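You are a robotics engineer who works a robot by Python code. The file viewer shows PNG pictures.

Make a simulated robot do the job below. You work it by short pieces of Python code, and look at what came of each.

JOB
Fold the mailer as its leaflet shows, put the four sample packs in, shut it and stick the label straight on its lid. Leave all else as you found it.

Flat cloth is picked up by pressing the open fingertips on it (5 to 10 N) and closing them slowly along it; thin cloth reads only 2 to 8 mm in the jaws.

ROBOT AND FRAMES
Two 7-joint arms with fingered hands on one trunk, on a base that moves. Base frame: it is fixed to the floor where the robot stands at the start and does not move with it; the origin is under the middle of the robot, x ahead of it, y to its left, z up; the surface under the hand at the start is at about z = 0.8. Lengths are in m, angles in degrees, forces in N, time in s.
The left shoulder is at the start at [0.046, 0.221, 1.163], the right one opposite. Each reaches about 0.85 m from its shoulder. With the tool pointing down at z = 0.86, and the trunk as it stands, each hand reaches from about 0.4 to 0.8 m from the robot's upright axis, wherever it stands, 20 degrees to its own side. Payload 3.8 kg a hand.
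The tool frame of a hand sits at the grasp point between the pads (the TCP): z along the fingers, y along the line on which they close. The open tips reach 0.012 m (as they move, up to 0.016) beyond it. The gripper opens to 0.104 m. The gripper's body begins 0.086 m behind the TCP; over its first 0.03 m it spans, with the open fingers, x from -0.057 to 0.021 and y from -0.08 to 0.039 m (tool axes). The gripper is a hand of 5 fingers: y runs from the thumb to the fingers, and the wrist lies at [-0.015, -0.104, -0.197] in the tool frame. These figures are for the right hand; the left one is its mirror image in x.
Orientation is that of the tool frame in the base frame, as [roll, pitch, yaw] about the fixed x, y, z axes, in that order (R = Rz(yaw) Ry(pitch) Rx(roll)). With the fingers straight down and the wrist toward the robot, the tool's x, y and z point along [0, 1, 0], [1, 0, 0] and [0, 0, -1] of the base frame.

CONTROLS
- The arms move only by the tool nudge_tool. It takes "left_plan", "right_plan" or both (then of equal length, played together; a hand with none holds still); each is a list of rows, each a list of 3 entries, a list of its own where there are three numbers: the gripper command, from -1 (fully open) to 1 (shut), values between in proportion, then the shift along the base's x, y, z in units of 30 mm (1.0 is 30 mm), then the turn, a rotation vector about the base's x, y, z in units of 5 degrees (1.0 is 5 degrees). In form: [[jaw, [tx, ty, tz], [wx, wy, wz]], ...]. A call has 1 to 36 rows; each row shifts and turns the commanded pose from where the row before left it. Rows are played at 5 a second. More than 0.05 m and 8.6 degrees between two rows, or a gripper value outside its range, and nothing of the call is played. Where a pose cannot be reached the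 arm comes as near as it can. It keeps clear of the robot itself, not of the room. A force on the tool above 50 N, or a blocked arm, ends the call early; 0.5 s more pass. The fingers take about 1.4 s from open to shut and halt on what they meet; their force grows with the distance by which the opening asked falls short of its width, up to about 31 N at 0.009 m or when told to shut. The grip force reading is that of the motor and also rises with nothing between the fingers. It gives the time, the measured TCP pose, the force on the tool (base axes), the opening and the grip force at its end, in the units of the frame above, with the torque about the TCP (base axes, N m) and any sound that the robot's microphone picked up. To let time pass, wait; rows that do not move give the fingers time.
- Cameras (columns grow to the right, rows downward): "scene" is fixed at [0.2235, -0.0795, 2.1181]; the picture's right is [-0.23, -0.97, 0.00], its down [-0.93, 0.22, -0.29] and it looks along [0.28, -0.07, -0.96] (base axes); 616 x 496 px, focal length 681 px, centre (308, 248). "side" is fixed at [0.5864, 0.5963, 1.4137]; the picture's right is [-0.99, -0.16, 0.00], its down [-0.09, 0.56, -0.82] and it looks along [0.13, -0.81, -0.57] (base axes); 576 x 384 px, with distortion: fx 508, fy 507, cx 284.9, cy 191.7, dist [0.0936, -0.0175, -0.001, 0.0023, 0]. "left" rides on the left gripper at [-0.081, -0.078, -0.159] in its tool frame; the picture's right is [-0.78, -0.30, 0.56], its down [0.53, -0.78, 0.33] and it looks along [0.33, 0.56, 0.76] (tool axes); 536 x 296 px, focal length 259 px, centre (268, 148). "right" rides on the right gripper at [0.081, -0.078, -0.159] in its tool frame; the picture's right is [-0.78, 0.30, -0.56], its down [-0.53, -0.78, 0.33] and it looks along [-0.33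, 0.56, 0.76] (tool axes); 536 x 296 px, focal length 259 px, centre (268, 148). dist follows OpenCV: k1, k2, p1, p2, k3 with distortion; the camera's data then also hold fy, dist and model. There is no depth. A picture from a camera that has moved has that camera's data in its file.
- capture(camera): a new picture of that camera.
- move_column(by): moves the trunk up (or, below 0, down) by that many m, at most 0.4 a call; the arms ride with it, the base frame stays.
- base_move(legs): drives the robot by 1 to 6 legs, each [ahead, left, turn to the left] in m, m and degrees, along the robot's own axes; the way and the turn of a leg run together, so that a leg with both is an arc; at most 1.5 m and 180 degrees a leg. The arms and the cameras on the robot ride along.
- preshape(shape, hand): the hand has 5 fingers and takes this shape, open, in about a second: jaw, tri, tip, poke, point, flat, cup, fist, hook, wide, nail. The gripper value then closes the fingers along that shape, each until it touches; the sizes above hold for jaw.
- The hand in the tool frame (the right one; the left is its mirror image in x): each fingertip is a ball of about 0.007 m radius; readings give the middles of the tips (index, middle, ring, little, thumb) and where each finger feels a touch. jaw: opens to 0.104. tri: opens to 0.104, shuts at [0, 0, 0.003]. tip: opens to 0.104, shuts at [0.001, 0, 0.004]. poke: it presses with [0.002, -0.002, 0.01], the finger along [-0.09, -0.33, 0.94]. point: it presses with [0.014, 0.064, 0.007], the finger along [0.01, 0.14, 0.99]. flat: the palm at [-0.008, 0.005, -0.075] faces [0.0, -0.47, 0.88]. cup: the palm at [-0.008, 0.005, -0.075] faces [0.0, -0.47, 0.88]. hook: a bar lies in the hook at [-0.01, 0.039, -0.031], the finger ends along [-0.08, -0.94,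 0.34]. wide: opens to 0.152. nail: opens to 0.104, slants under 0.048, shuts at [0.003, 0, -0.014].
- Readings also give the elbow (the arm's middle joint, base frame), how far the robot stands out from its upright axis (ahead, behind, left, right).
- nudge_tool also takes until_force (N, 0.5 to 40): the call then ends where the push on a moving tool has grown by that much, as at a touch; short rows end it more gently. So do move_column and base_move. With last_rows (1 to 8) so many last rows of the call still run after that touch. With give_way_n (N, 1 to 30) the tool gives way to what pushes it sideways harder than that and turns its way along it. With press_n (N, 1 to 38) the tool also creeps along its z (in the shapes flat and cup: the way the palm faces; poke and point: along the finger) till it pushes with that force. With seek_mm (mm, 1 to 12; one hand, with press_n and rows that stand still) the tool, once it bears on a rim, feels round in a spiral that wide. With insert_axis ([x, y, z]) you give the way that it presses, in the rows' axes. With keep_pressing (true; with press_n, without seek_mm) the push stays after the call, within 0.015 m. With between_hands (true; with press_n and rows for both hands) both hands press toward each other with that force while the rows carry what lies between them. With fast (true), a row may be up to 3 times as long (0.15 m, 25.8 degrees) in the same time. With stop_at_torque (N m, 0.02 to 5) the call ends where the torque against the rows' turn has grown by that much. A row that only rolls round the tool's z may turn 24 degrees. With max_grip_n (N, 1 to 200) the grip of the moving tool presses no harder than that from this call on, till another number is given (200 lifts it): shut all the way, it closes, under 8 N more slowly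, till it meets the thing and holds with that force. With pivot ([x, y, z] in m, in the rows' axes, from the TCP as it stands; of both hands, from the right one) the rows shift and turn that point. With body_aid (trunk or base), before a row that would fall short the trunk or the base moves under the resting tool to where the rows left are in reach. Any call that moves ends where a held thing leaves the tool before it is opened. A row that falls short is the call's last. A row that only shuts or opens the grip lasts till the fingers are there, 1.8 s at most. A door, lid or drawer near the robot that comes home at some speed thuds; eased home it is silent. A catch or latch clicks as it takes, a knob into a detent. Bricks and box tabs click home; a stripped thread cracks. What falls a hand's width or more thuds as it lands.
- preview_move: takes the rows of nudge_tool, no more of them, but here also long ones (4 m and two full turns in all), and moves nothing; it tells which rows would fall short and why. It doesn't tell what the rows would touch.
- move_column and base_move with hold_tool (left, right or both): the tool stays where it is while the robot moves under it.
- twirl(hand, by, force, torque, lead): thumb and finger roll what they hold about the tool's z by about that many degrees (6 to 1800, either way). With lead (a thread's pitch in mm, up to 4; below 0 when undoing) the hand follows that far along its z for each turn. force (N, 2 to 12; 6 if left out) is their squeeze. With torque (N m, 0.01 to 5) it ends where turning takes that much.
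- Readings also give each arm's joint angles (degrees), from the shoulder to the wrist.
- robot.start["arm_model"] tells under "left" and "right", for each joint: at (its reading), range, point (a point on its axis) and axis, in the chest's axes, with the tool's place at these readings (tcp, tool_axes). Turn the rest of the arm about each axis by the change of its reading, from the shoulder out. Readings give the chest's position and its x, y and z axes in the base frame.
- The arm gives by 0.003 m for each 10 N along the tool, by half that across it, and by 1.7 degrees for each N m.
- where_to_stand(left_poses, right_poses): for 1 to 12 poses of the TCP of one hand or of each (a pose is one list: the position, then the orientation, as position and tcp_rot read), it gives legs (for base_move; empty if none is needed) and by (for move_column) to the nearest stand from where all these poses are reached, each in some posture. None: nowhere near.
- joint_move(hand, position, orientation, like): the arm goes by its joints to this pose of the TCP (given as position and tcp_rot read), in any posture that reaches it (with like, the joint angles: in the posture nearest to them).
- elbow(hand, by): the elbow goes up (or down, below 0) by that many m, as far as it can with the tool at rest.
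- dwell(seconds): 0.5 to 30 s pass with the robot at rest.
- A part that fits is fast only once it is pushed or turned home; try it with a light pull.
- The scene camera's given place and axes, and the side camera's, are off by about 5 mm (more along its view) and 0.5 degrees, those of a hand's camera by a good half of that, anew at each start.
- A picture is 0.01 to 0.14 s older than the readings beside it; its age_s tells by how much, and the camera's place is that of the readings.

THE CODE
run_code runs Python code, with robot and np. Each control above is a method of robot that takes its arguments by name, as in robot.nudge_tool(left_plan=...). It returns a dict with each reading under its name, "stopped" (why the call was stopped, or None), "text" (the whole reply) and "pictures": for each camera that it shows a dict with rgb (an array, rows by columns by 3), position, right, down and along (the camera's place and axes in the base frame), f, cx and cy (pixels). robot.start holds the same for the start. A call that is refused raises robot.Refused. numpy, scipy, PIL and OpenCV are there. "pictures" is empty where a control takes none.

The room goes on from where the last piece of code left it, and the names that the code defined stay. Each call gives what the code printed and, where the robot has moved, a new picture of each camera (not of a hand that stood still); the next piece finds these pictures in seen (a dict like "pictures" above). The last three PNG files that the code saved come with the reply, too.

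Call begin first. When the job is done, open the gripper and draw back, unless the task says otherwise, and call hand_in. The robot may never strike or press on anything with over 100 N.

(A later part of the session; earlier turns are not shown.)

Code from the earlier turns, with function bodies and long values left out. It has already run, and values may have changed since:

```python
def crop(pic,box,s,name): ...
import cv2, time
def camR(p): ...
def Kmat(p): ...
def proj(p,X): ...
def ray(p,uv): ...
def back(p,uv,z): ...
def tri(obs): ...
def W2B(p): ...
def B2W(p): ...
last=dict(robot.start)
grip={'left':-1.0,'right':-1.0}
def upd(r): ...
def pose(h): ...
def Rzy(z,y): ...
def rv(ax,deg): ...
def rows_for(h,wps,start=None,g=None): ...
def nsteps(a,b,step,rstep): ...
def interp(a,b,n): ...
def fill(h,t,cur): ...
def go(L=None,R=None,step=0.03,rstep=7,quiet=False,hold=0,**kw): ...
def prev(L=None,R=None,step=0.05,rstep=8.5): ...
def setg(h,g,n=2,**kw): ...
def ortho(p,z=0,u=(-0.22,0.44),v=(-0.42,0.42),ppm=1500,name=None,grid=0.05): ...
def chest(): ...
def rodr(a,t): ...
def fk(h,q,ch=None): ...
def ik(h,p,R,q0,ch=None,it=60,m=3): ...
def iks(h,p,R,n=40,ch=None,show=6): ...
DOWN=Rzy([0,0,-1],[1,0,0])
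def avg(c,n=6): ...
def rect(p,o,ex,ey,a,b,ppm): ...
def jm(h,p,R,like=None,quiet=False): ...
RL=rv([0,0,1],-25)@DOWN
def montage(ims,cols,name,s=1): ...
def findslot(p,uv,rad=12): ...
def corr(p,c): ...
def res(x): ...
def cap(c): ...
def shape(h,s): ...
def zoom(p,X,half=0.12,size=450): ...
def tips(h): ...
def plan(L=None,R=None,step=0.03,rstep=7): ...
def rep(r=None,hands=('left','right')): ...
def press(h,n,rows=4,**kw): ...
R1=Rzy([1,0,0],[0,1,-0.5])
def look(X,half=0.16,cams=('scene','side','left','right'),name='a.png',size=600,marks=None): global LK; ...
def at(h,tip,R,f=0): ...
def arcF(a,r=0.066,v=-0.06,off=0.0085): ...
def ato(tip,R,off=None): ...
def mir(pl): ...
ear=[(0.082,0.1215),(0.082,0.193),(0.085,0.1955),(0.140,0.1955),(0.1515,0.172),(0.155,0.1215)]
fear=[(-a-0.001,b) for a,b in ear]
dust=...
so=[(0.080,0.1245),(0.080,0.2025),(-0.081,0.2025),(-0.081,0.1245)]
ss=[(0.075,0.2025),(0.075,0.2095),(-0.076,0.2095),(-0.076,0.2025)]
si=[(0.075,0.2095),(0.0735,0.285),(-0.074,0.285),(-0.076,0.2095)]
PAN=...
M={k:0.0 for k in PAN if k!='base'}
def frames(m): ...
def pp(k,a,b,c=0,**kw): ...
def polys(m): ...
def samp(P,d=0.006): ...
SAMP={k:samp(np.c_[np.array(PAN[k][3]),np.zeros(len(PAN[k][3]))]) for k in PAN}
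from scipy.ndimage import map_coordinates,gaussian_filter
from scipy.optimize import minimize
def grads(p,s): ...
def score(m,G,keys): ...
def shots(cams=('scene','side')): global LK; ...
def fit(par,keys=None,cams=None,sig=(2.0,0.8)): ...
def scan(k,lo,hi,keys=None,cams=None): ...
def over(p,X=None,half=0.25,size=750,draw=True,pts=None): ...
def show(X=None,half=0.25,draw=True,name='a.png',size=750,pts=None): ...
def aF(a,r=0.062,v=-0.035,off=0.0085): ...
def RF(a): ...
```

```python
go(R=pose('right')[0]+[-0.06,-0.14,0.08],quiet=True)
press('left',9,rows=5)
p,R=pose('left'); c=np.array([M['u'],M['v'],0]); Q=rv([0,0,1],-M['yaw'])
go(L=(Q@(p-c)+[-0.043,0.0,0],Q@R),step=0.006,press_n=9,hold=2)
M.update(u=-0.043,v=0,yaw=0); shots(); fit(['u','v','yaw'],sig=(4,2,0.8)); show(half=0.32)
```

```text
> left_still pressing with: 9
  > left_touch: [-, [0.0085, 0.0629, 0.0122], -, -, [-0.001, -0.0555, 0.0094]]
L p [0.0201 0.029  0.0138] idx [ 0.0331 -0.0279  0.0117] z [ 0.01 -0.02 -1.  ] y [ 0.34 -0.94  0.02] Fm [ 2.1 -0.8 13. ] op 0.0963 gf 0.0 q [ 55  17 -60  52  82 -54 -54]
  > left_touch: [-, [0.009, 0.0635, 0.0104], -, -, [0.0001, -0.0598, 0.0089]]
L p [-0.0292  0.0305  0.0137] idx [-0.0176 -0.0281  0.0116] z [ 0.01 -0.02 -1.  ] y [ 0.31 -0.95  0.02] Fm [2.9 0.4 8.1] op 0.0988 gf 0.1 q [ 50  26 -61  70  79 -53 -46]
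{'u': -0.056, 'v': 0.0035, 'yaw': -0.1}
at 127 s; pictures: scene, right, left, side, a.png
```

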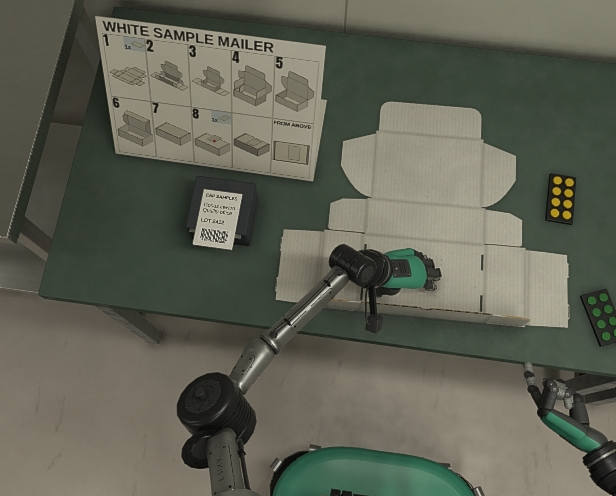

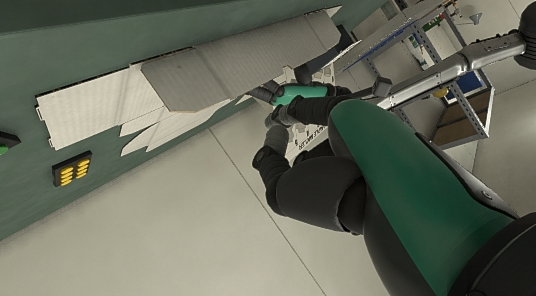

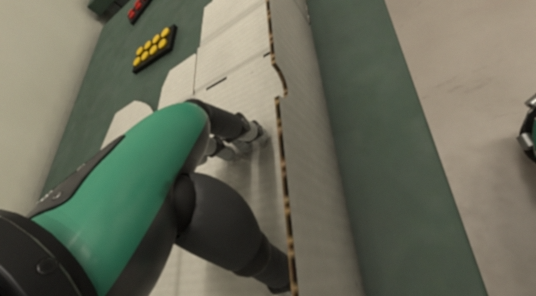

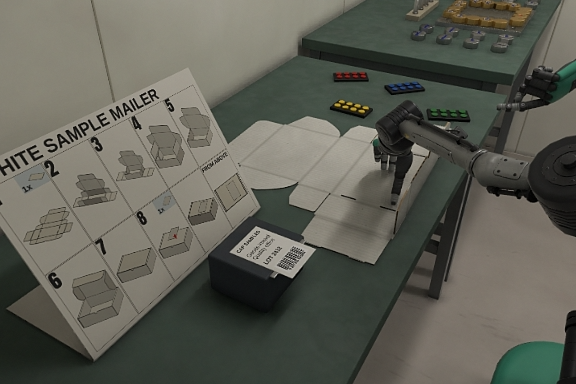

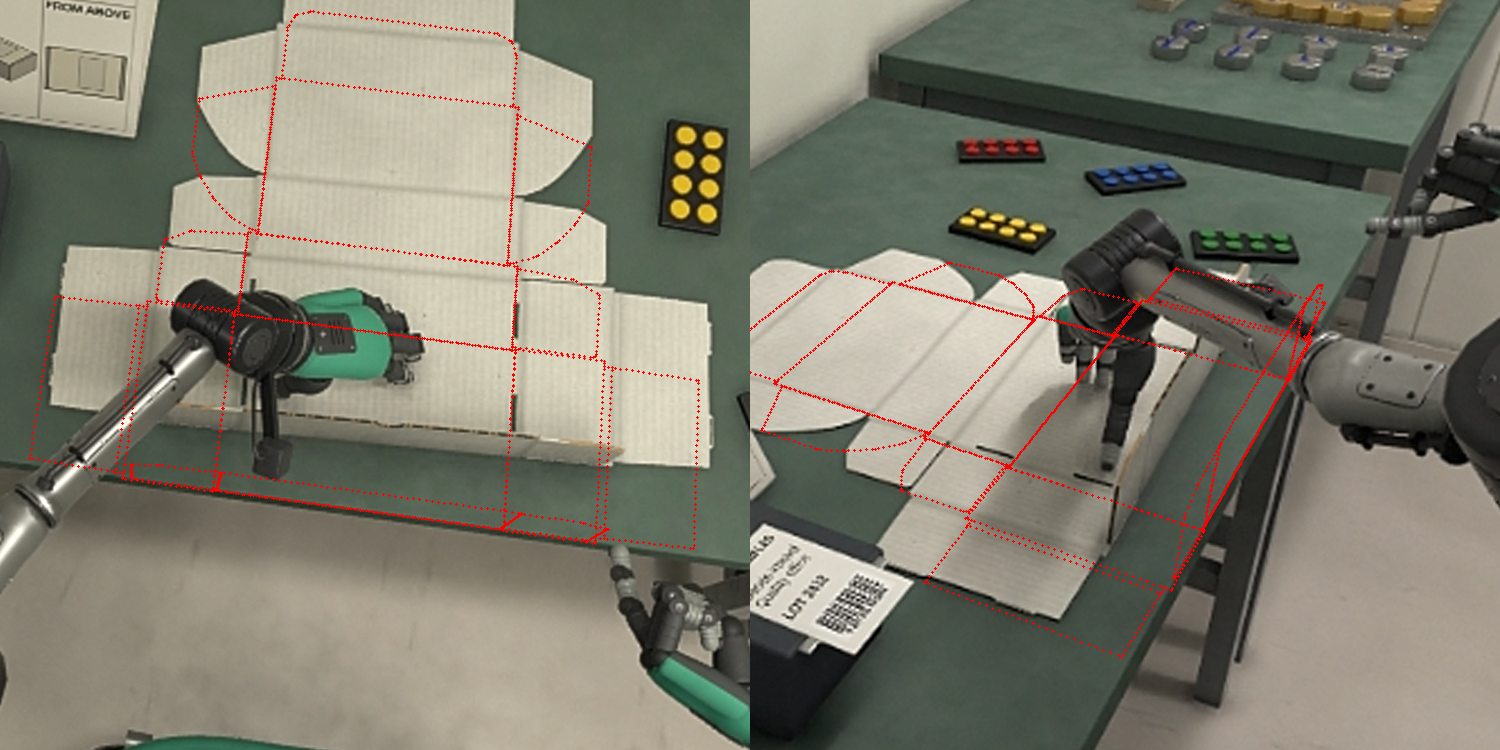

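```python
M.update(u=0.0073,v=-0.0027,yaw=2.0); fit(['u','v','yaw'])
RLh=Rzy([-0.0,0,-1],[0.0,-1,0])
go(L=pose('left')[0]+[0.01,0,0.006],quiet=True)
go(L=([-0.03,0.0,0.02],rv([0,1,0],12)@RLh))
print(tips('left'))
go(L=[-0.103,0.0,0.02],step=0.006,hold=2)
M.update(u=-0.04,v=0,yaw=0); shots(); fit(['u','v','yaw'],sig=(4,2,0.8)); show(half=0.32)
for z in (0.1,0.2,0.3): print(B2W(back(LK['scene'],(370,447),z)))
```

```text
{'u': 0.0053, 'v': -0.0058, 'yaw': 2.2}
L p [-0.0279  0.002   0.0183] idx [-0.0356 -0.0561  0.0171] z [-0.21  0.01 -0.98] y [-0.   -1.   -0.01] F [ 0.3 -0.1  0.5] op 0.0987 gf 0.1 q [ 62   4 -60  29  91 -75 -75]
[[-0.0356 -0.0561  0.0171]
 [-0.0177 -0.0578  0.0121]
 [ 0.0001 -0.0574  0.012 ]
 [ 0.0182 -0.0551  0.0269]
 [-0.0292  0.0611  0.0174]]
L p [-0.1028 -0.0015  0.0189] idx [-0.1098 -0.0583  0.0161] z [-0.21  0.01 -0.98] y [-0.   -1.   -0.01] Fm [ 0.5  0.1 -0.4] op 0.0974 gf 0.0 q [ 51  21 -63  68  88 -70 -56]
{'u': -0.038, 'v': -0.0091, 'yaw': -0.6}
[[-0.3138  0.0105 -0.7   ]]
[[-0.3164  0.018  -0.6   ]]
[[-0.3191  0.0254 -0.5   ]]
at 132 s; pictures: scene, left, side, a.png
```

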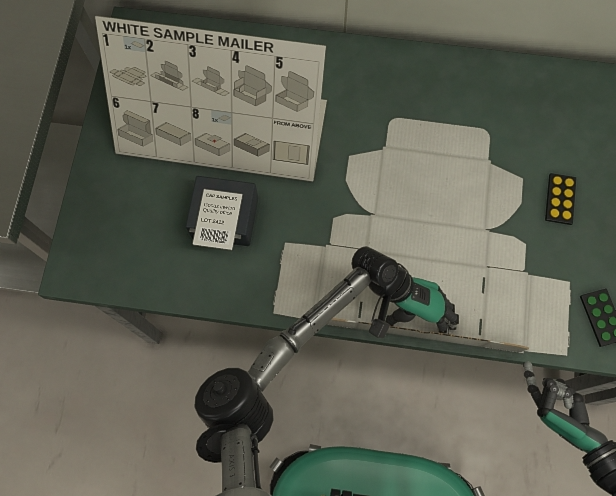

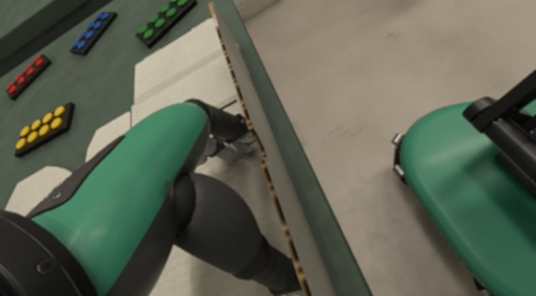

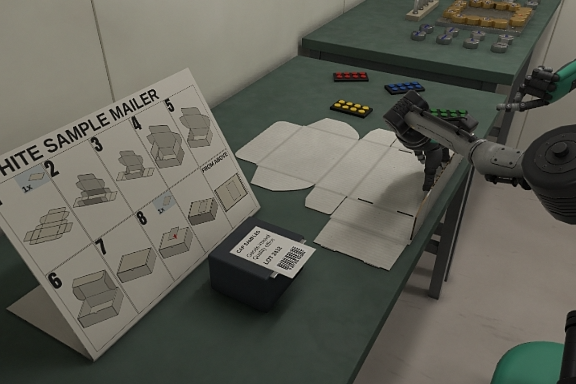

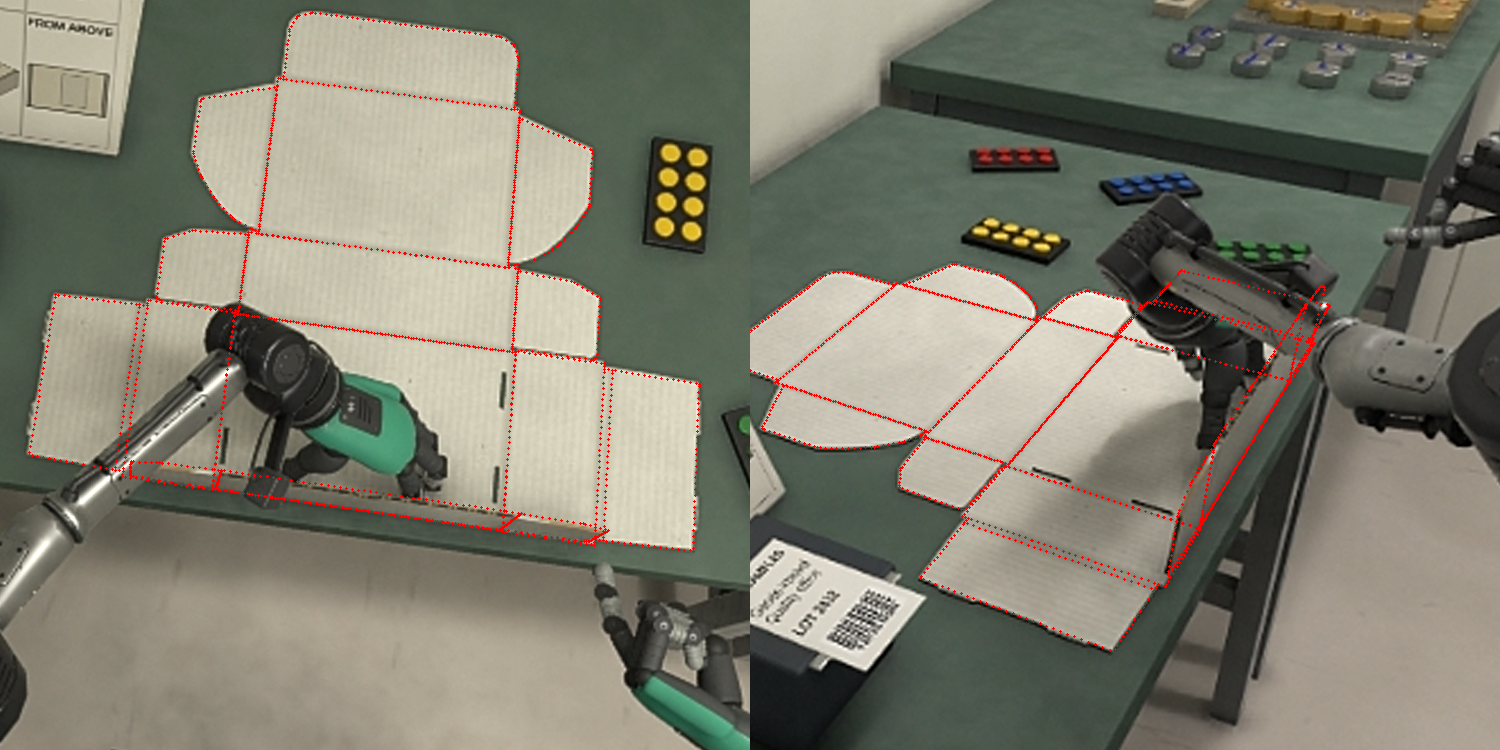

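```python
go(L=[([-0.08,0.0,0.03],None),([-0.06,0.04,0.14],None),([-0.08,0.14,0.2],RL)],R=[None,None,([-0.16,-0.27,0.24],None)],quiet=True)
r=upd(robot.base_move(legs=[[0.09,0,0]])); rep(r); print(chest(),last['stands out'])
r=upd(robot.move_column(by=-0.08)); rep(r); print(chest(),last['stands out'],last['trunk travel left (down, up)'])
def palmup(d,pitch,roll=0):
    d=np.array([np.cos(np.radians(d)),np.sin(np.radians(d)),0]); a=np.radians(pitch)
    z=d*np.cos(a)+np.array([0,0,-np.sin(a)]); return rv(z,roll)@Rzy(z,[0,0,-1])
JI=np.array([0.006,0.059,0.003])
for d in (30,45,60,75):
    print(d); iks('right',*ato(pp('DR',0.215,-0.185,0.005),palmup(d,20),JI),show=3)
```

```text
L p [0.0082 0.1412 0.201 ] idx [0.0571 0.1116 0.1976] z [ 0.01  0.   -1.  ] y [ 0.91 -0.42  0.01] F [-0.5 -0.1  0.8] op 0.0974 gf 0.1 q [ 52  57 -52 120  54 -69  30]
R p [-0.0747 -0.2694  0.2411] idx [-0.0742 -0.2192  0.2006] z [ 1.   -0.01  0.01] y [ 0.01  0.9  -0.44] F [-0.5  0.  -0.2] op 0.0 gf 0.0 q [ 30 109 -70 143 -85 -26  44]
(array([-0.4813, -0.0143,  0.4469]), array([[ 0.9988, -0.0033,  0.0484],
       [ 0.0033,  1.    ,  0.0001],
       [-0.0484,  0.    ,  0.9988]])) [0.552, 0.39, 0.53, 0.577]
L p [0.01   0.1418 0.121 ] idx [0.0589 0.1122 0.1176] z [ 0.01 -0.   -1.  ] y [ 0.91 -0.42  0.01] F [0.1 0.4 0.4] op 0.0974 gf 0.1 q [ 42  53 -37 124  50 -76  27]
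R p [-0.0669 -0.2707  0.1395] idx [-0.0686 -0.2204  0.0992] z [ 1.   -0.   -0.04] y [-0.02  0.9  -0.44] F [-0.2  0.3 -0.4] op 0.0 gf 0.1 q [ 24 111 -65 144 -86 -29  46]
(array([-0.4563, -0.0134,  0.3675]), array([[ 0.9922, -0.0033,  0.124 ],
       [ 0.0033,  1.    ,  0.0005],
       [-0.124 ,  0.    ,  0.9923]])) [0.554, 0.39, 0.522, 0.575] [-0.24, 0.217]
30
47 [  66   47  -69   89 -117   54   11] elbow [-0.22 -0.43  0.26] wrist [ 0.05 -0.24  0.23]
31 [  44   33  -35   89 -133   70   -2] elbow [-0.24 -0.38  0.17] wrist [ 0.05 -0.24  0.23]
13 [ 112   40 -133   89   90  -25 -158] elbow [-0.18 -0.4   0.4 ] wrist [ 0.05 -0.24  0.23]
45
60 [ 73  49 -77  83 -98  50 -14] elbow [-0.22 -0.43  0.28] wrist [ 0.07 -0.27  0.23]
40 [  44   32  -30   83 -124   73  -24] elbow [-0.24 -0.38  0.17] wrist [ 0.07 -0.27  0.23]
23 [ 105   44 -124   83  -70   30  -17] elbow [-0.19 -0.42  0.38] wrist [ 0.07 -0.27  0.23]
60
54 [ 65  44 -63  75 -92  61 -40] elbow [-0.22 -0.42  0.26] wrist [ 0.09 -0.3   0.23]
36 [  47   30  -28   75 -116   78  -44] elbow [-0.23 -0.37  0.18] wrist [ 0.09 -0.3   0.23]
36 [  96   46 -111   75  119  -42  134] elbow [-0.19 -0.42  0.35] wrist [ 0.09 -0.3   0.23]
75
47 [ 71  40 -67  63 -81  68 -62] elbow [-0.2  -0.4   0.27] wrist [ 0.12 -0.32  0.23]
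42 [ 65  38 -56  63  91 -72 118] elbow [-0.2  -0.39  0.25] wrist [ 0.12 -0.32  0.23]
34 [  95   41 -112   63  -47   53  -71] elbow [-0.18 -0.4   0.34] wrist [ 0.12 -0.32  0.23]
at 141 s; pictures: scene, right, left, side
```

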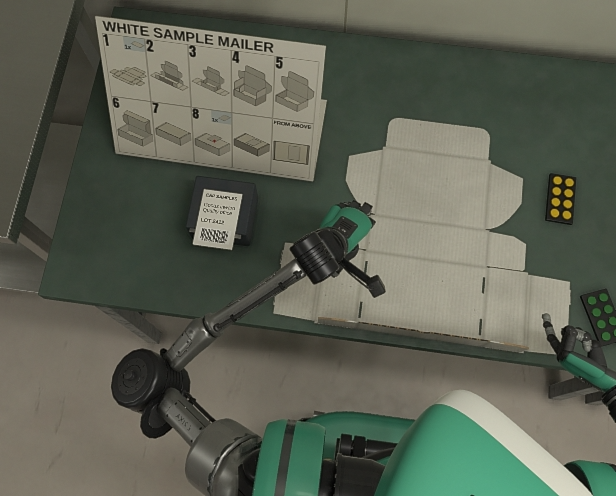

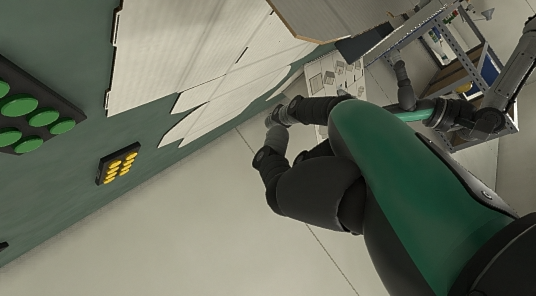

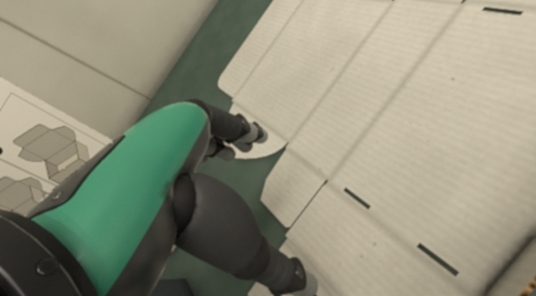

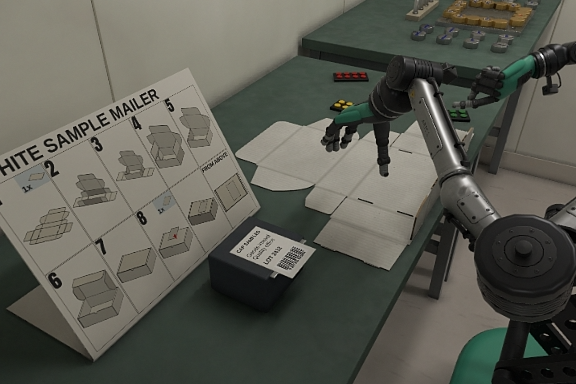

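```python
go(R=pose('right')[0]+[0.06,0,0.04],quiet=True)
RP=palmup(60,20)
p,R=ato([0.17,-0.21,0.09],RP); prev(R=(p,R))
go(R=(p,R),rstep=6)
pr=cap('right'); 
def hzoom(p,box,s=8):
    im=cv2.resize(np.ascontiguousarray(p['rgb'][box[1]:box[3],box[0]:box[2]]),None,fx=s,fy=s,interpolation=cv2.INTER_CUBIC)
    return np.clip(255*(im/255.)**0.7,0,255).astype(np.uint8)
montage([hzoom(pr,(230,85,320,175)),over(cap('side'),tips('right')[0],0.09,720,False)],2,'a.png')
```

```text
every row is in reach
right fingertips at the last pose, as now bent (base frame): [[0.589, -0.621, 0.889], [0.551, -0.621, 0.974], [0.538, -0.612, 0.979], [0.529, -0.604, 0.98], [0.581, -0.633, 0.928]]
R p [ 0.167  -0.187   0.1469] idx [ 0.1685 -0.213   0.0879] z [ 0.47  0.81 -0.35] y [-0.17 -0.3  -0.94] F [-0.4  0.1  0.1] op 0.0 gf 0.0 q [ 75  51 -66  83 -87  67 -34]
at 150 s; pictures: scene, right, side, a.png
```

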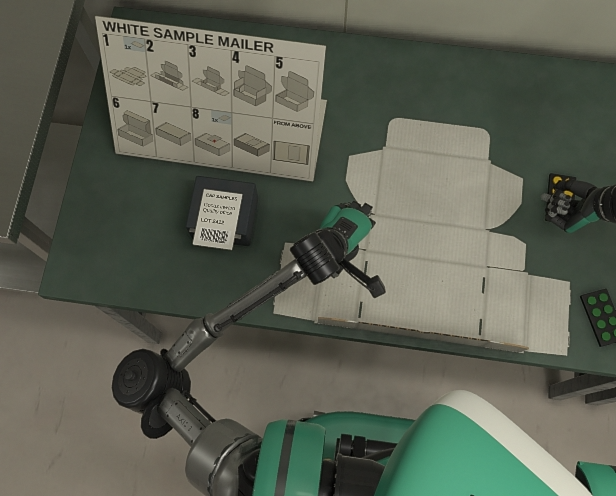

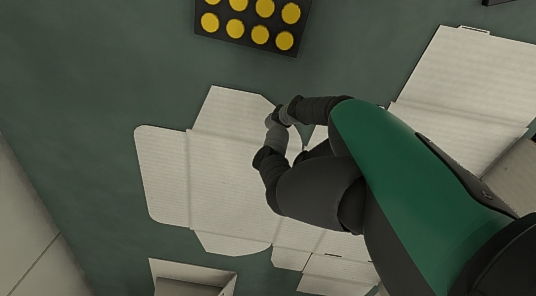

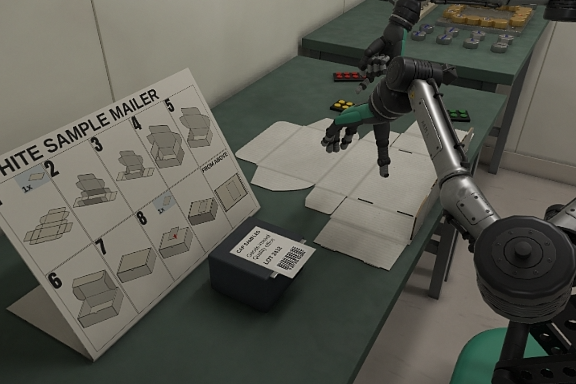

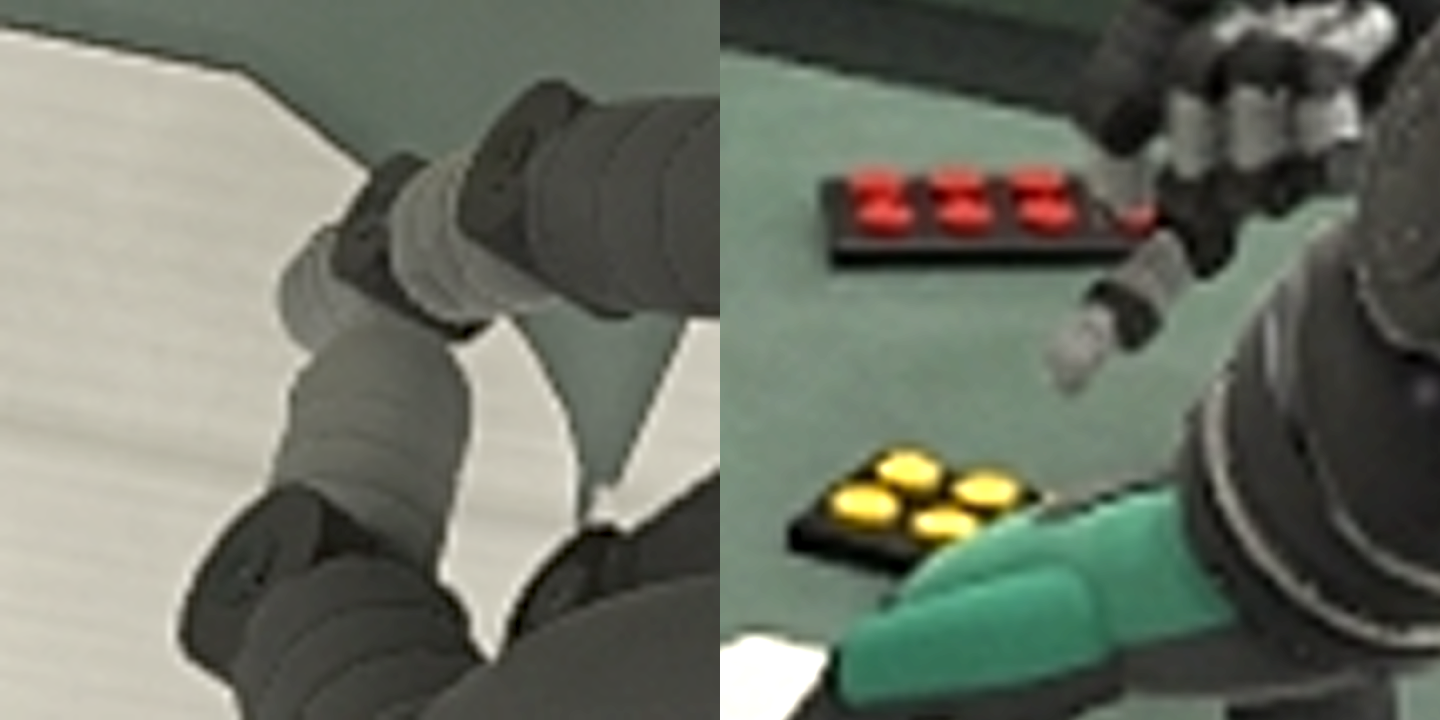

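```python
RLh=rv([0,1,0],-8)@Rzy([0,0,-1],[0.0,-1,0])
go(L=[([-0.03,0.08,0.13],RLh),([-0.06,0.035,0.1],RLh),([-0.06,0.03,0.025],RLh)],quiet=True)
go(L=[-0.06,0.03,0.005],step=0.003,until_force=3); press('left',20)
RP=palmup(60,20)
e=pp('DR',0.205,-0.171); dd=np.array([0.5,0.866,0]); print(e)
t0=e-0.016*dd
go(R=at('right',t0+[0,0,0.03],RP))
go(R=at('right',t0+[0,0,-0.003],RP),step=0.002,until_force=1.5,hold=2)
```

```text
STOPPED: stopped in row 7 (left hand): the force on the tool changed by as much as was asked; the commanded pose now lies on the row's line, as far along as the tool got
  > left_touch: [-, [0.0067, 0.0624, 0.0116], -, -, -]
L p [-0.0615  0.0303  0.0136] idx [-0.0674 -0.0265  0.009 ] z [ 0.14  0.   -0.99] y [-0. -1. -0.] F [-0.4  0.4  0.3] op 0.0974 gf 0.0 q [ 39  43 -51 116  68 -65 -40]
  > left_still pressing with: 20
  > left_touch: [-, [0.0059, 0.0596, 0.0112], -, -, [-0.0009, -0.0612, 0.0071]]
L p [-0.0615  0.029   0.0106] idx [-0.068  -0.0312  0.0095] z [ 0.15 -0.03 -0.99] y [-0.01 -1.    0.03] Fm [-2.7  2.1 14.3] op 0.0963 gf 0.0 q [ 39  43 -51 115  69 -64 -42]
[ 0.1653 -0.1821  0.003 ]
  > left_still pressing with: 20
  > left_touch: [[-0.0077, 0.058, 0.0089], [0.0084, 0.0639, 0.0107], -, -, [-0.003, -0.065, 0.0076]]
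R p [ 0.1608 -0.1711  0.093 ] idx [ 0.1624 -0.1965  0.0338] z [ 0.47  0.82 -0.34] y [-0.17 -0.29 -0.94] F [-0.6  0.7 -0.1] op 0.0 gf 0.1 q [ 70  49 -68  83 -89  60 -34]
STOPPED: stopped in row 16 (right hand): the force on the tool changed by as much as was asked; the commanded pose now lies on the row's line, as far along as the tool got
  > left_still pressing with: 20
  > left_touch: [-, [0.0067, 0.0634, 0.0123], -, -, [-0.0025, -0.0642, 0.0075]]
  > right_touch: [[0.0098, 0.0694, 0.0055], -, -, -, -]
R p [ 0.1545 -0.1705  0.0654] idx [ 0.1558 -0.1956  0.0069] z [ 0.47  0.81 -0.35] y [-0.18 -0.3  -0.94] F [ 0.5  1.  -0.8] op 0.096 gf 0.1 q [ 68  49 -69  82 -90  58 -35]
at 164 s; pictures: scene, right, left, side
```

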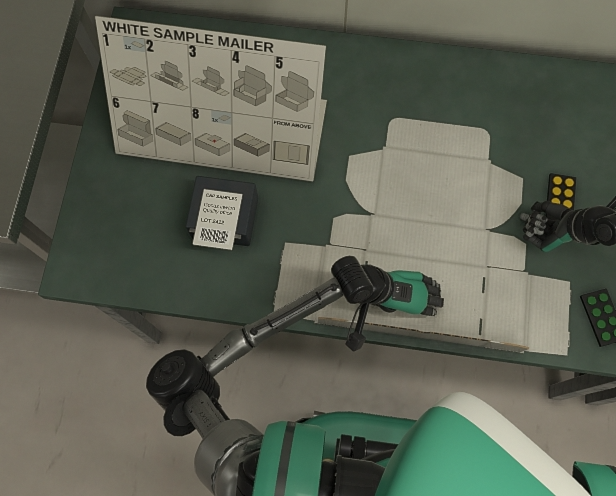

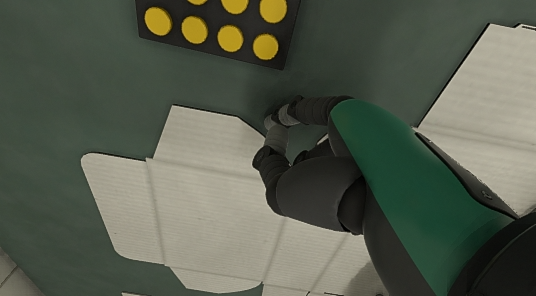

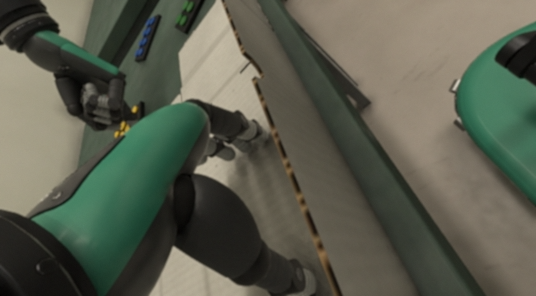

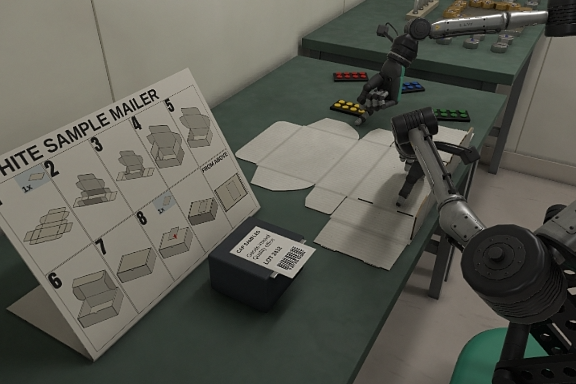

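```python
go(R=pose('right')[0]+0.024*dd+[0,0,-0.0005],step=0.002,until_force=3,hold=2)
shots(('right','side')); show(tips('right')[0],0.09,False)
```

```text
STOPPED: stopped in row 12 (right hand): the force on the tool changed by as much as was asked; the commanded pose now lies on the row's line, as far along as the tool got
  > left_still pressing with: 20
  > left_touch: [-, [0.0068, 0.062, 0.0116], -, -, [-0.0042, -0.0651, 0.0071]]
  > right_touch: [[0.0128, 0.0661, 0.0063], -, -, -, -]
R p [ 0.163  -0.1563  0.0662] idx [ 0.164  -0.1813  0.008 ] z [ 0.47  0.81 -0.35] y [-0.18 -0.3  -0.94] F [-1.3 -0.5  2. ] op 0.0 gf 0.0 q [ 69  46 -69  81 -92  58 -34]
at 169 s; pictures: scene, right, side, a.png
```

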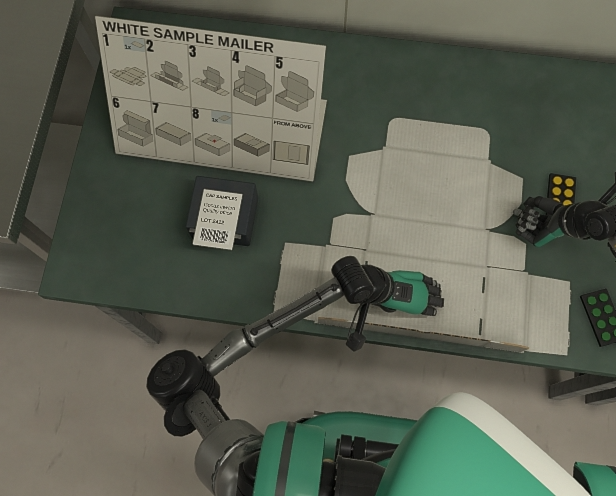

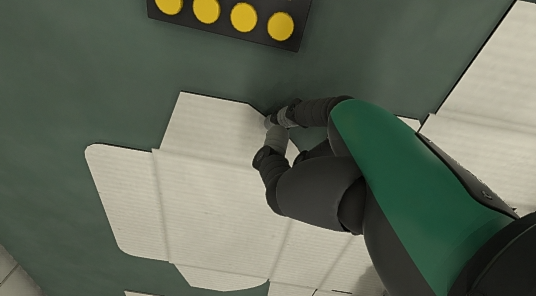

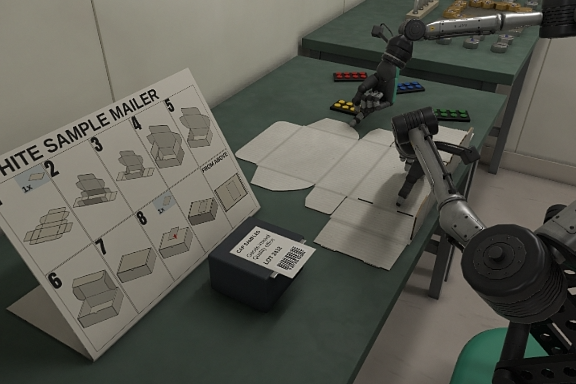

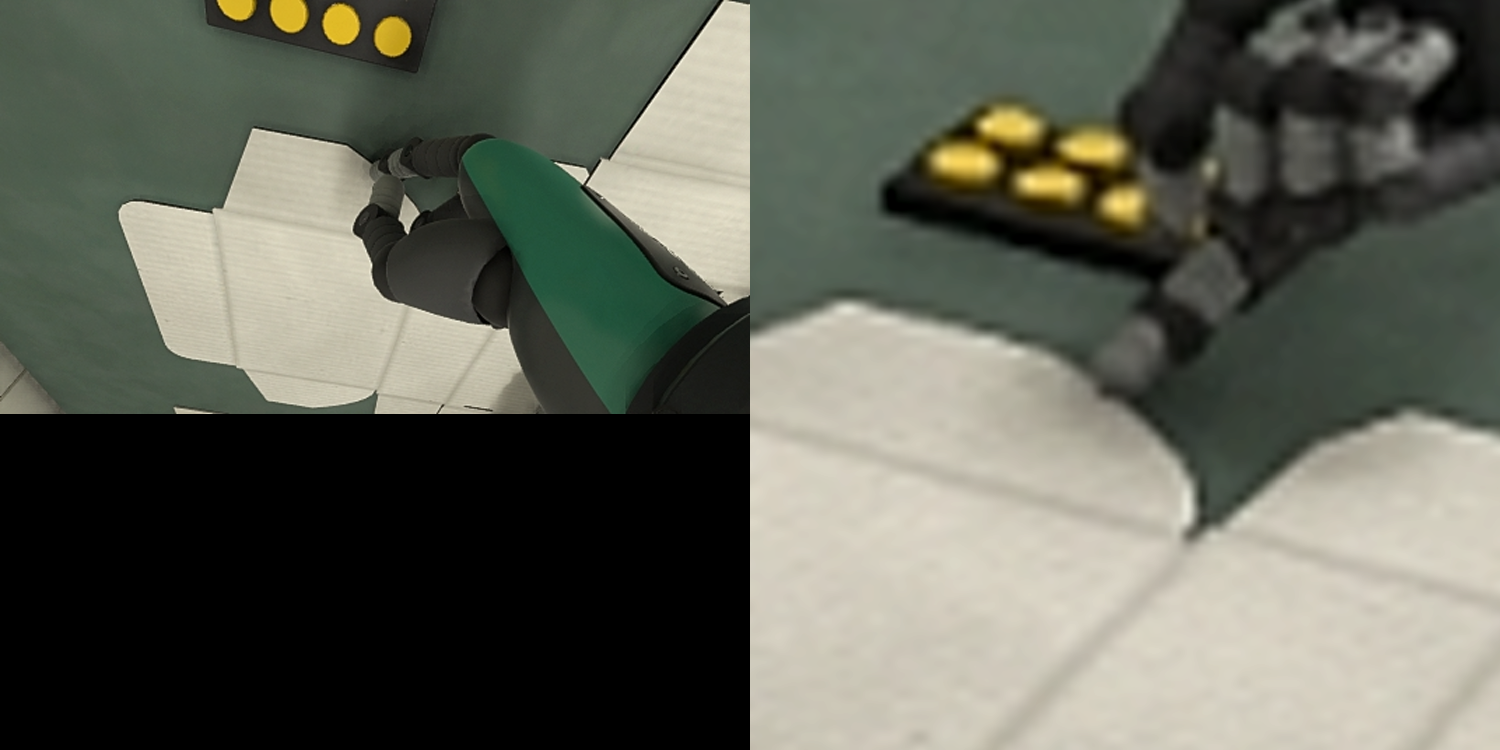

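```python
RP=palmup(58,0)
t0=e-0.018*dd
go(R=[at('right',t0+[0,0,0.012],pose('right')[1]),at('right',t0+[0,0,0.016],RP)],quiet=True)
go(R=at('right',t0+[0,0,-0.003],RP),step=0.002,until_force=2.5,hold=2)
go(R=pose('right')[0]+0.024*dd+[0,0,-0.0015],step=0.002,until_force=4,hold=2)
shots(('right','side')); show(tips('right')[0],0.09,False)
```

```text
STOPPED: stopped in row 8 (right hand): the force on the tool changed by as much as was asked; the commanded pose now lies on the row's line, as far along as the tool got
  > left_still pressing with: 20
  > left_touch: [-, [0.0071, 0.062, 0.012], -, -, [-0.003, -0.0637, 0.0078]]
  > right_touch: [[0.0101, 0.0678, -0.0029], -, -, -, -]
R p [ 0.1437 -0.191   0.0678] idx [ 0.1562 -0.1986  0.007 ] z [ 0.53  0.85 -0.  ] y [ 0. -0. -1.] F [0.3 0.9 1.4] op 0.096 gf 0.1 q [ 52  56 -58  85 -72  40 -56]
STOPPED: stopped in row 10 (right hand): the force on the tool changed by as much as was asked; the commanded pose now lies on the row's line, as far along as the tool got
  > left_still pressing with: 20
  > left_touch: [-, [0.0069, 0.0618, 0.0114], -, -, [-0.0034, -0.0655, 0.008]]
  > right_touch: [[0.0114, 0.0701, -0.0041], -, -, -, -]
R p [ 0.1533 -0.1779  0.0689] idx [ 0.1651 -0.1856  0.0072] z [ 0.53  0.85 -0.  ] y [ 0. -0. -1.] F [0.7 0.3 4.9] op 0.0001 gf 0.0 q [ 53  53 -59  84 -74  40 -54]
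at 178 s; pictures: scene, right, side, a.png
```

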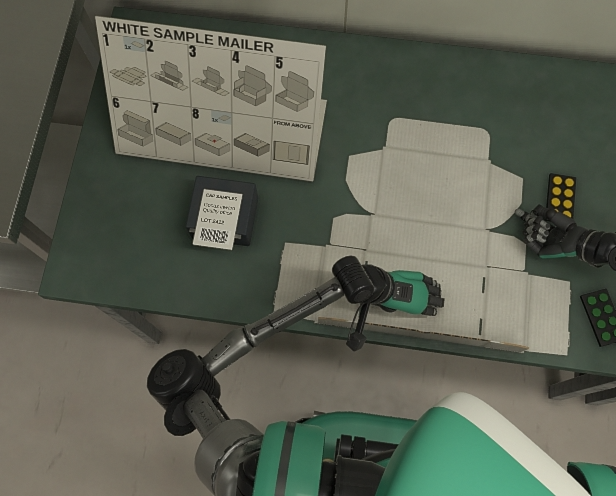

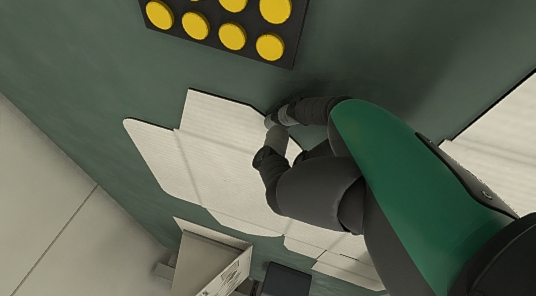

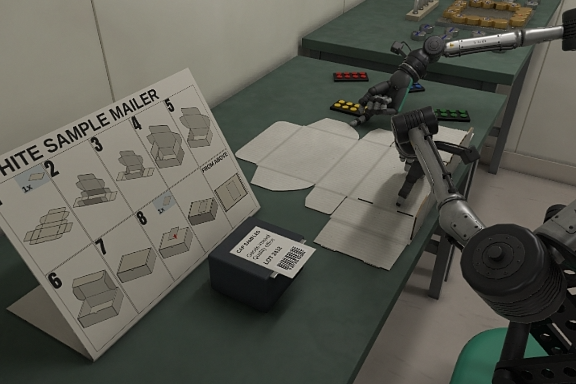

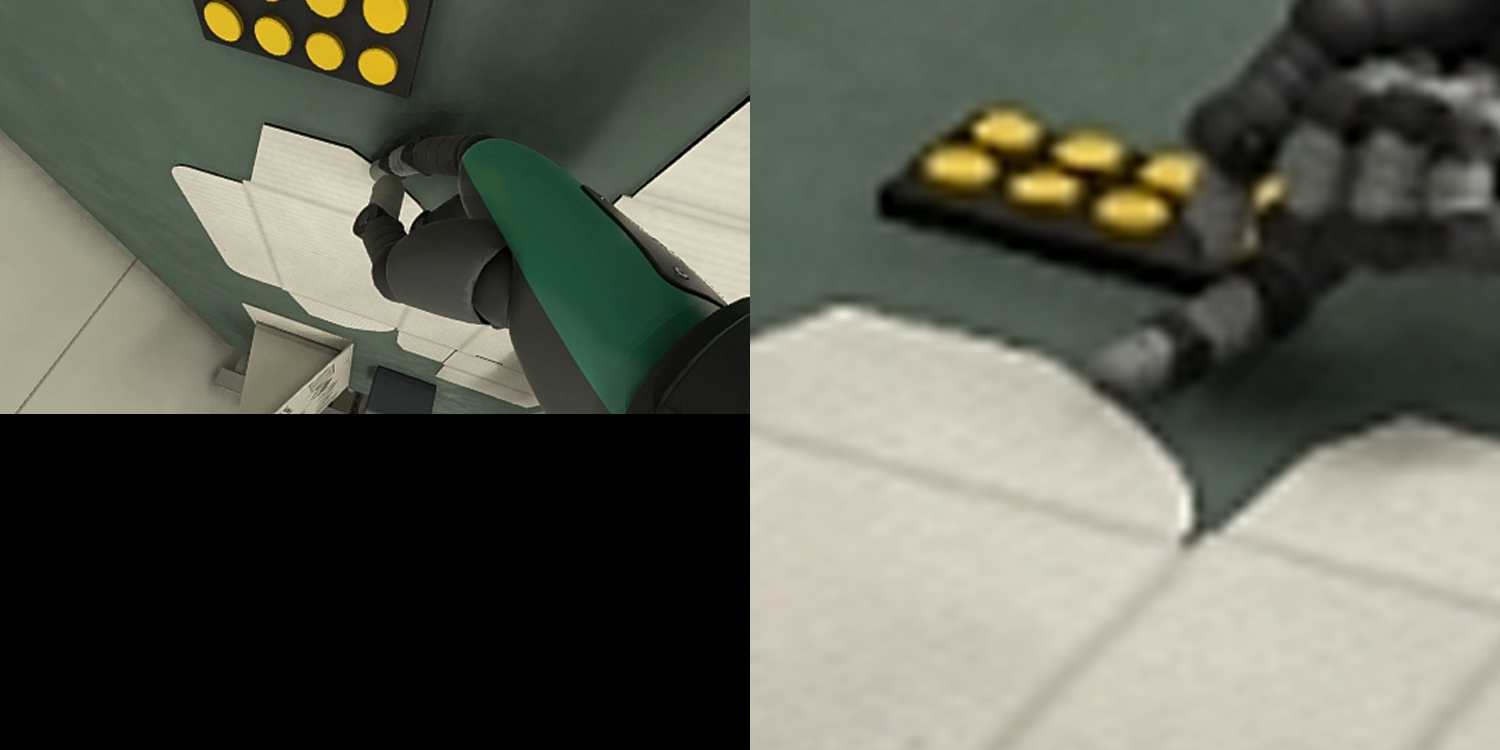

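```python
go(R=pose('right')[0]+0.008*dd,step=0.001,until_force=4,hold=2)
shots(('right','side')); montage([hzoom(LK['right'],(215,75,325,165)),over(LK['side'],tips('right')[0],0.06,720,False)],2,'a.png')
```

```text
STOPPED: stopped in row 5 (right hand): the force on the tool changed by as much as was asked; the commanded pose now lies on the row's line, as far along as the tool got
  > left_still pressing with: 20
  > left_touch: [[-0.007, 0.057, 0.0091], [0.0067, 0.0625, 0.011], -, -, [-0.0036, -0.0647, 0.0081]]
  > right_touch: [[0.0123, 0.0693, 0.0041], -, -, -, -]
R p [ 0.1533 -0.177   0.0699] idx [ 0.1649 -0.1843  0.0067] z [ 0.53  0.85 -0.  ] y [ 0. -0. -1.] F [-1.1 -0.7  6.6] op 0.0001 gf 0.0 q [ 53  53 -59  84 -74  40 -53]
at 182 s; pictures: scene, right, side, a.png
```

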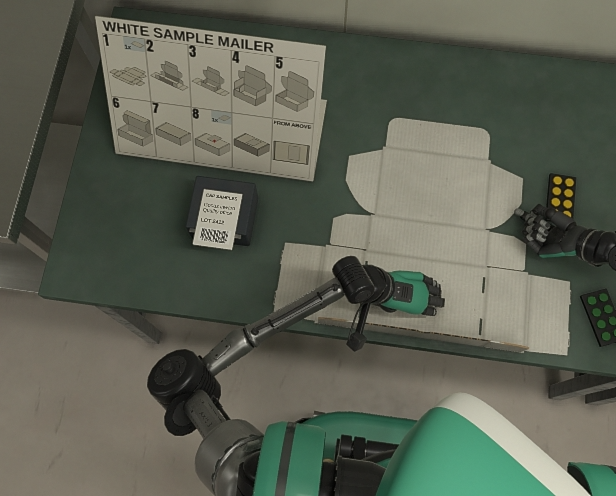

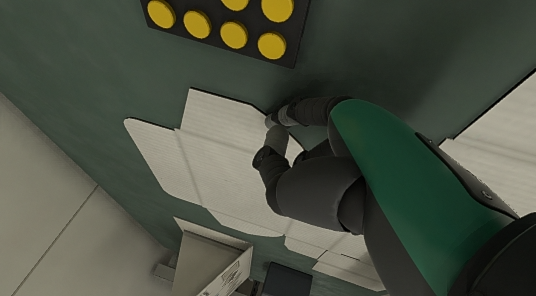

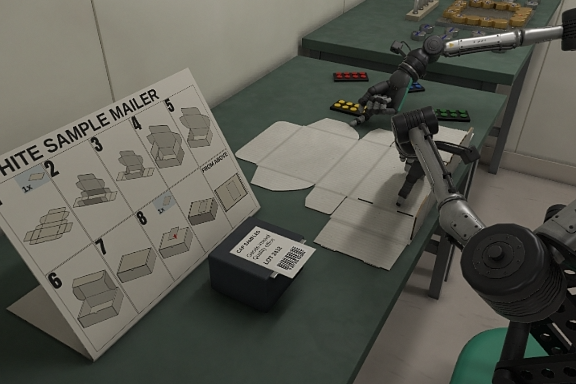

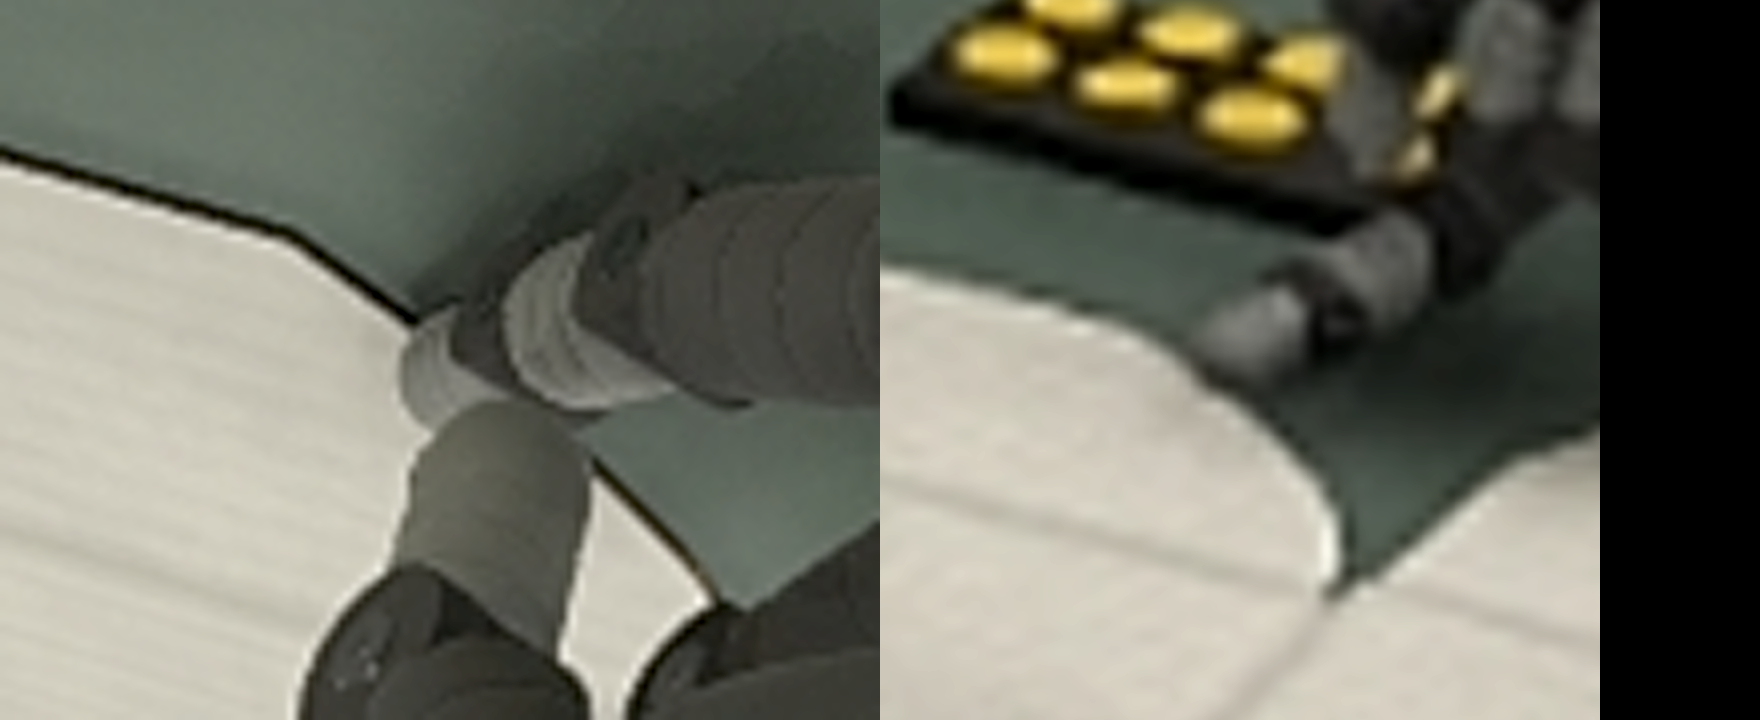

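```python
go(R=[pose('right')[0]-0.012*dd+[0,0,0.003],pose('right')[0]-0.02*dd+[0,0,0.05]],quiet=True)
go(L=pose('left')[0]+[0,0,0.10],quiet=True)
shots(); fit(['u','v','yaw']); scan('F',70,110,['F','FL','FR'])
grip['left']=0.0
g=pp('F',-0.08-0.05,-0.04); print(g)
RG=rv([0,0,1],M['yaw'])@DOWN
go(L=[(g+[0,0,0.07],RG)],quiet=True)
go(L=(g,RG),step=0.015)
print(tips('left'))
```

```text
{'u': -0.0356, 'v': -0.0089, 'yaw': -0.5}
F 88.0
[-0.1177 -0.0482  0.053 ]
L p [-0.1165 -0.0449  0.055 ] idx [-0.0838 -0.0516  0.0509] z [-0.01 -0.   -1.  ] y [ 1.   -0.01 -0.01] F [-0.4 -0.5 -0.4] op 0.0522 gf 0.1 q [  63   23  -86  128   22 -105   92]
[[-0.0838 -0.0516  0.0509]
 [-0.0834 -0.0336  0.0507]
 [-0.0826 -0.0173  0.0547]
 [-0.0815 -0.0022  0.0673]
 [-0.1498 -0.0443  0.0523]]
at 191 s; pictures: scene, right, left, side
```

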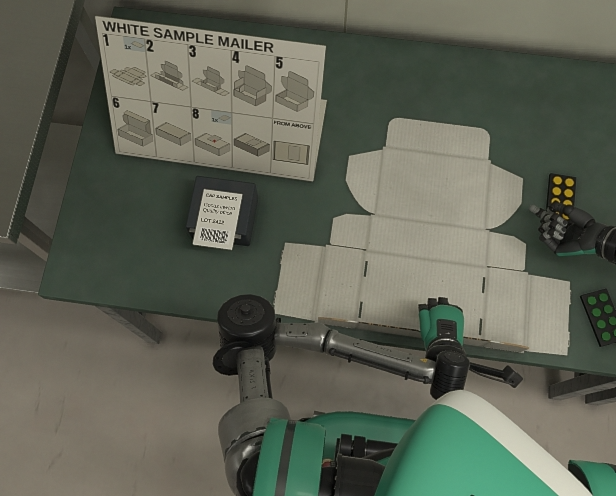

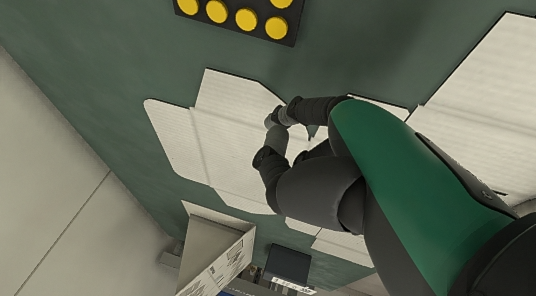

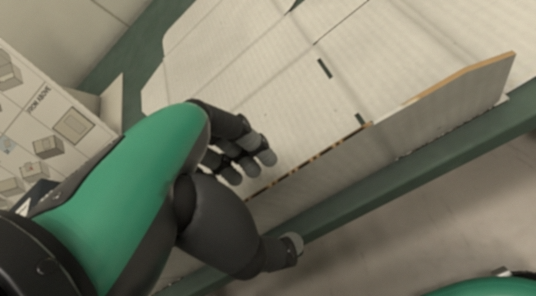

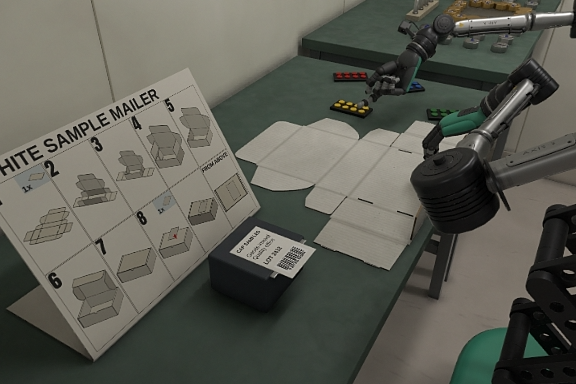

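```python
setg('left',1.0,2,max_grip_n=15)
def about(ps,c,Q): return (Q@(ps[0]-c)+c,Q@ps[1])
P0=pose('left')
go(L=[about(P0,np.array([0,0.277,0]),rv([1,0,0],-a)) for a in np.arange(1,11.1,1)],hold=2)
print(B2W(last['left_elbow']))
shots(); M.update(roll=-10,z=0.045,pitch=3); fit(['u','v','z','yaw','roll','pitch'],['base','SR','IR','FR','F','SL'],sig=(4,2,0.8)); fit(['B','lid','T'],['B','BR','lid','DR','T'],sig=(4,2,0.8)); show(half=0.32)
```

```text
> left_touch: [[-0.0062, -0.0006, 0.0041], [0.0103, -0.0022, 0.0027], [0.0288, -0.0017, 0.001], -, [0.0, -0.005, 0.0018]]
L p [-0.1168 -0.0451  0.0551] idx [-0.1138 -0.0521  0.0512] z [-0.01  0.   -1.  ] y [ 1.   -0.01 -0.01] Fm [-0.  -0.2  0. ] op 0.0007 gf 14.7 q [  64   23  -86  128   22 -105   91]
  > left_touch: [[-0.0051, -0.0003, 0.0038], [0.0107, -0.0013, 0.0022], [0.0276, -0.0056, 0.0001], -, [0.0011, -0.0038, 0.0018]]
L p [-0.1177 -0.0298  0.1142] idx [-0.1135 -0.0345  0.1115] z [-0.   -0.19 -0.98] y [ 1.   -0.01 -0.  ] Fm [ 0.4  0.  -0.2] op 0.0008 gf 15.0 q [  63   32  -76  139   28 -100   93]
[-0.1959  0.3402  0.2208]
{'u': -0.0489, 'v': 0.0147, 'z': 0.0499, 'yaw': 4.9, 'roll': -15.8, 'pitch': 3.3}
{'B': 25.7, 'lid': -38.0, 'T': 15.8}
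at 196 s; pictures: scene, left, side, a.png
```

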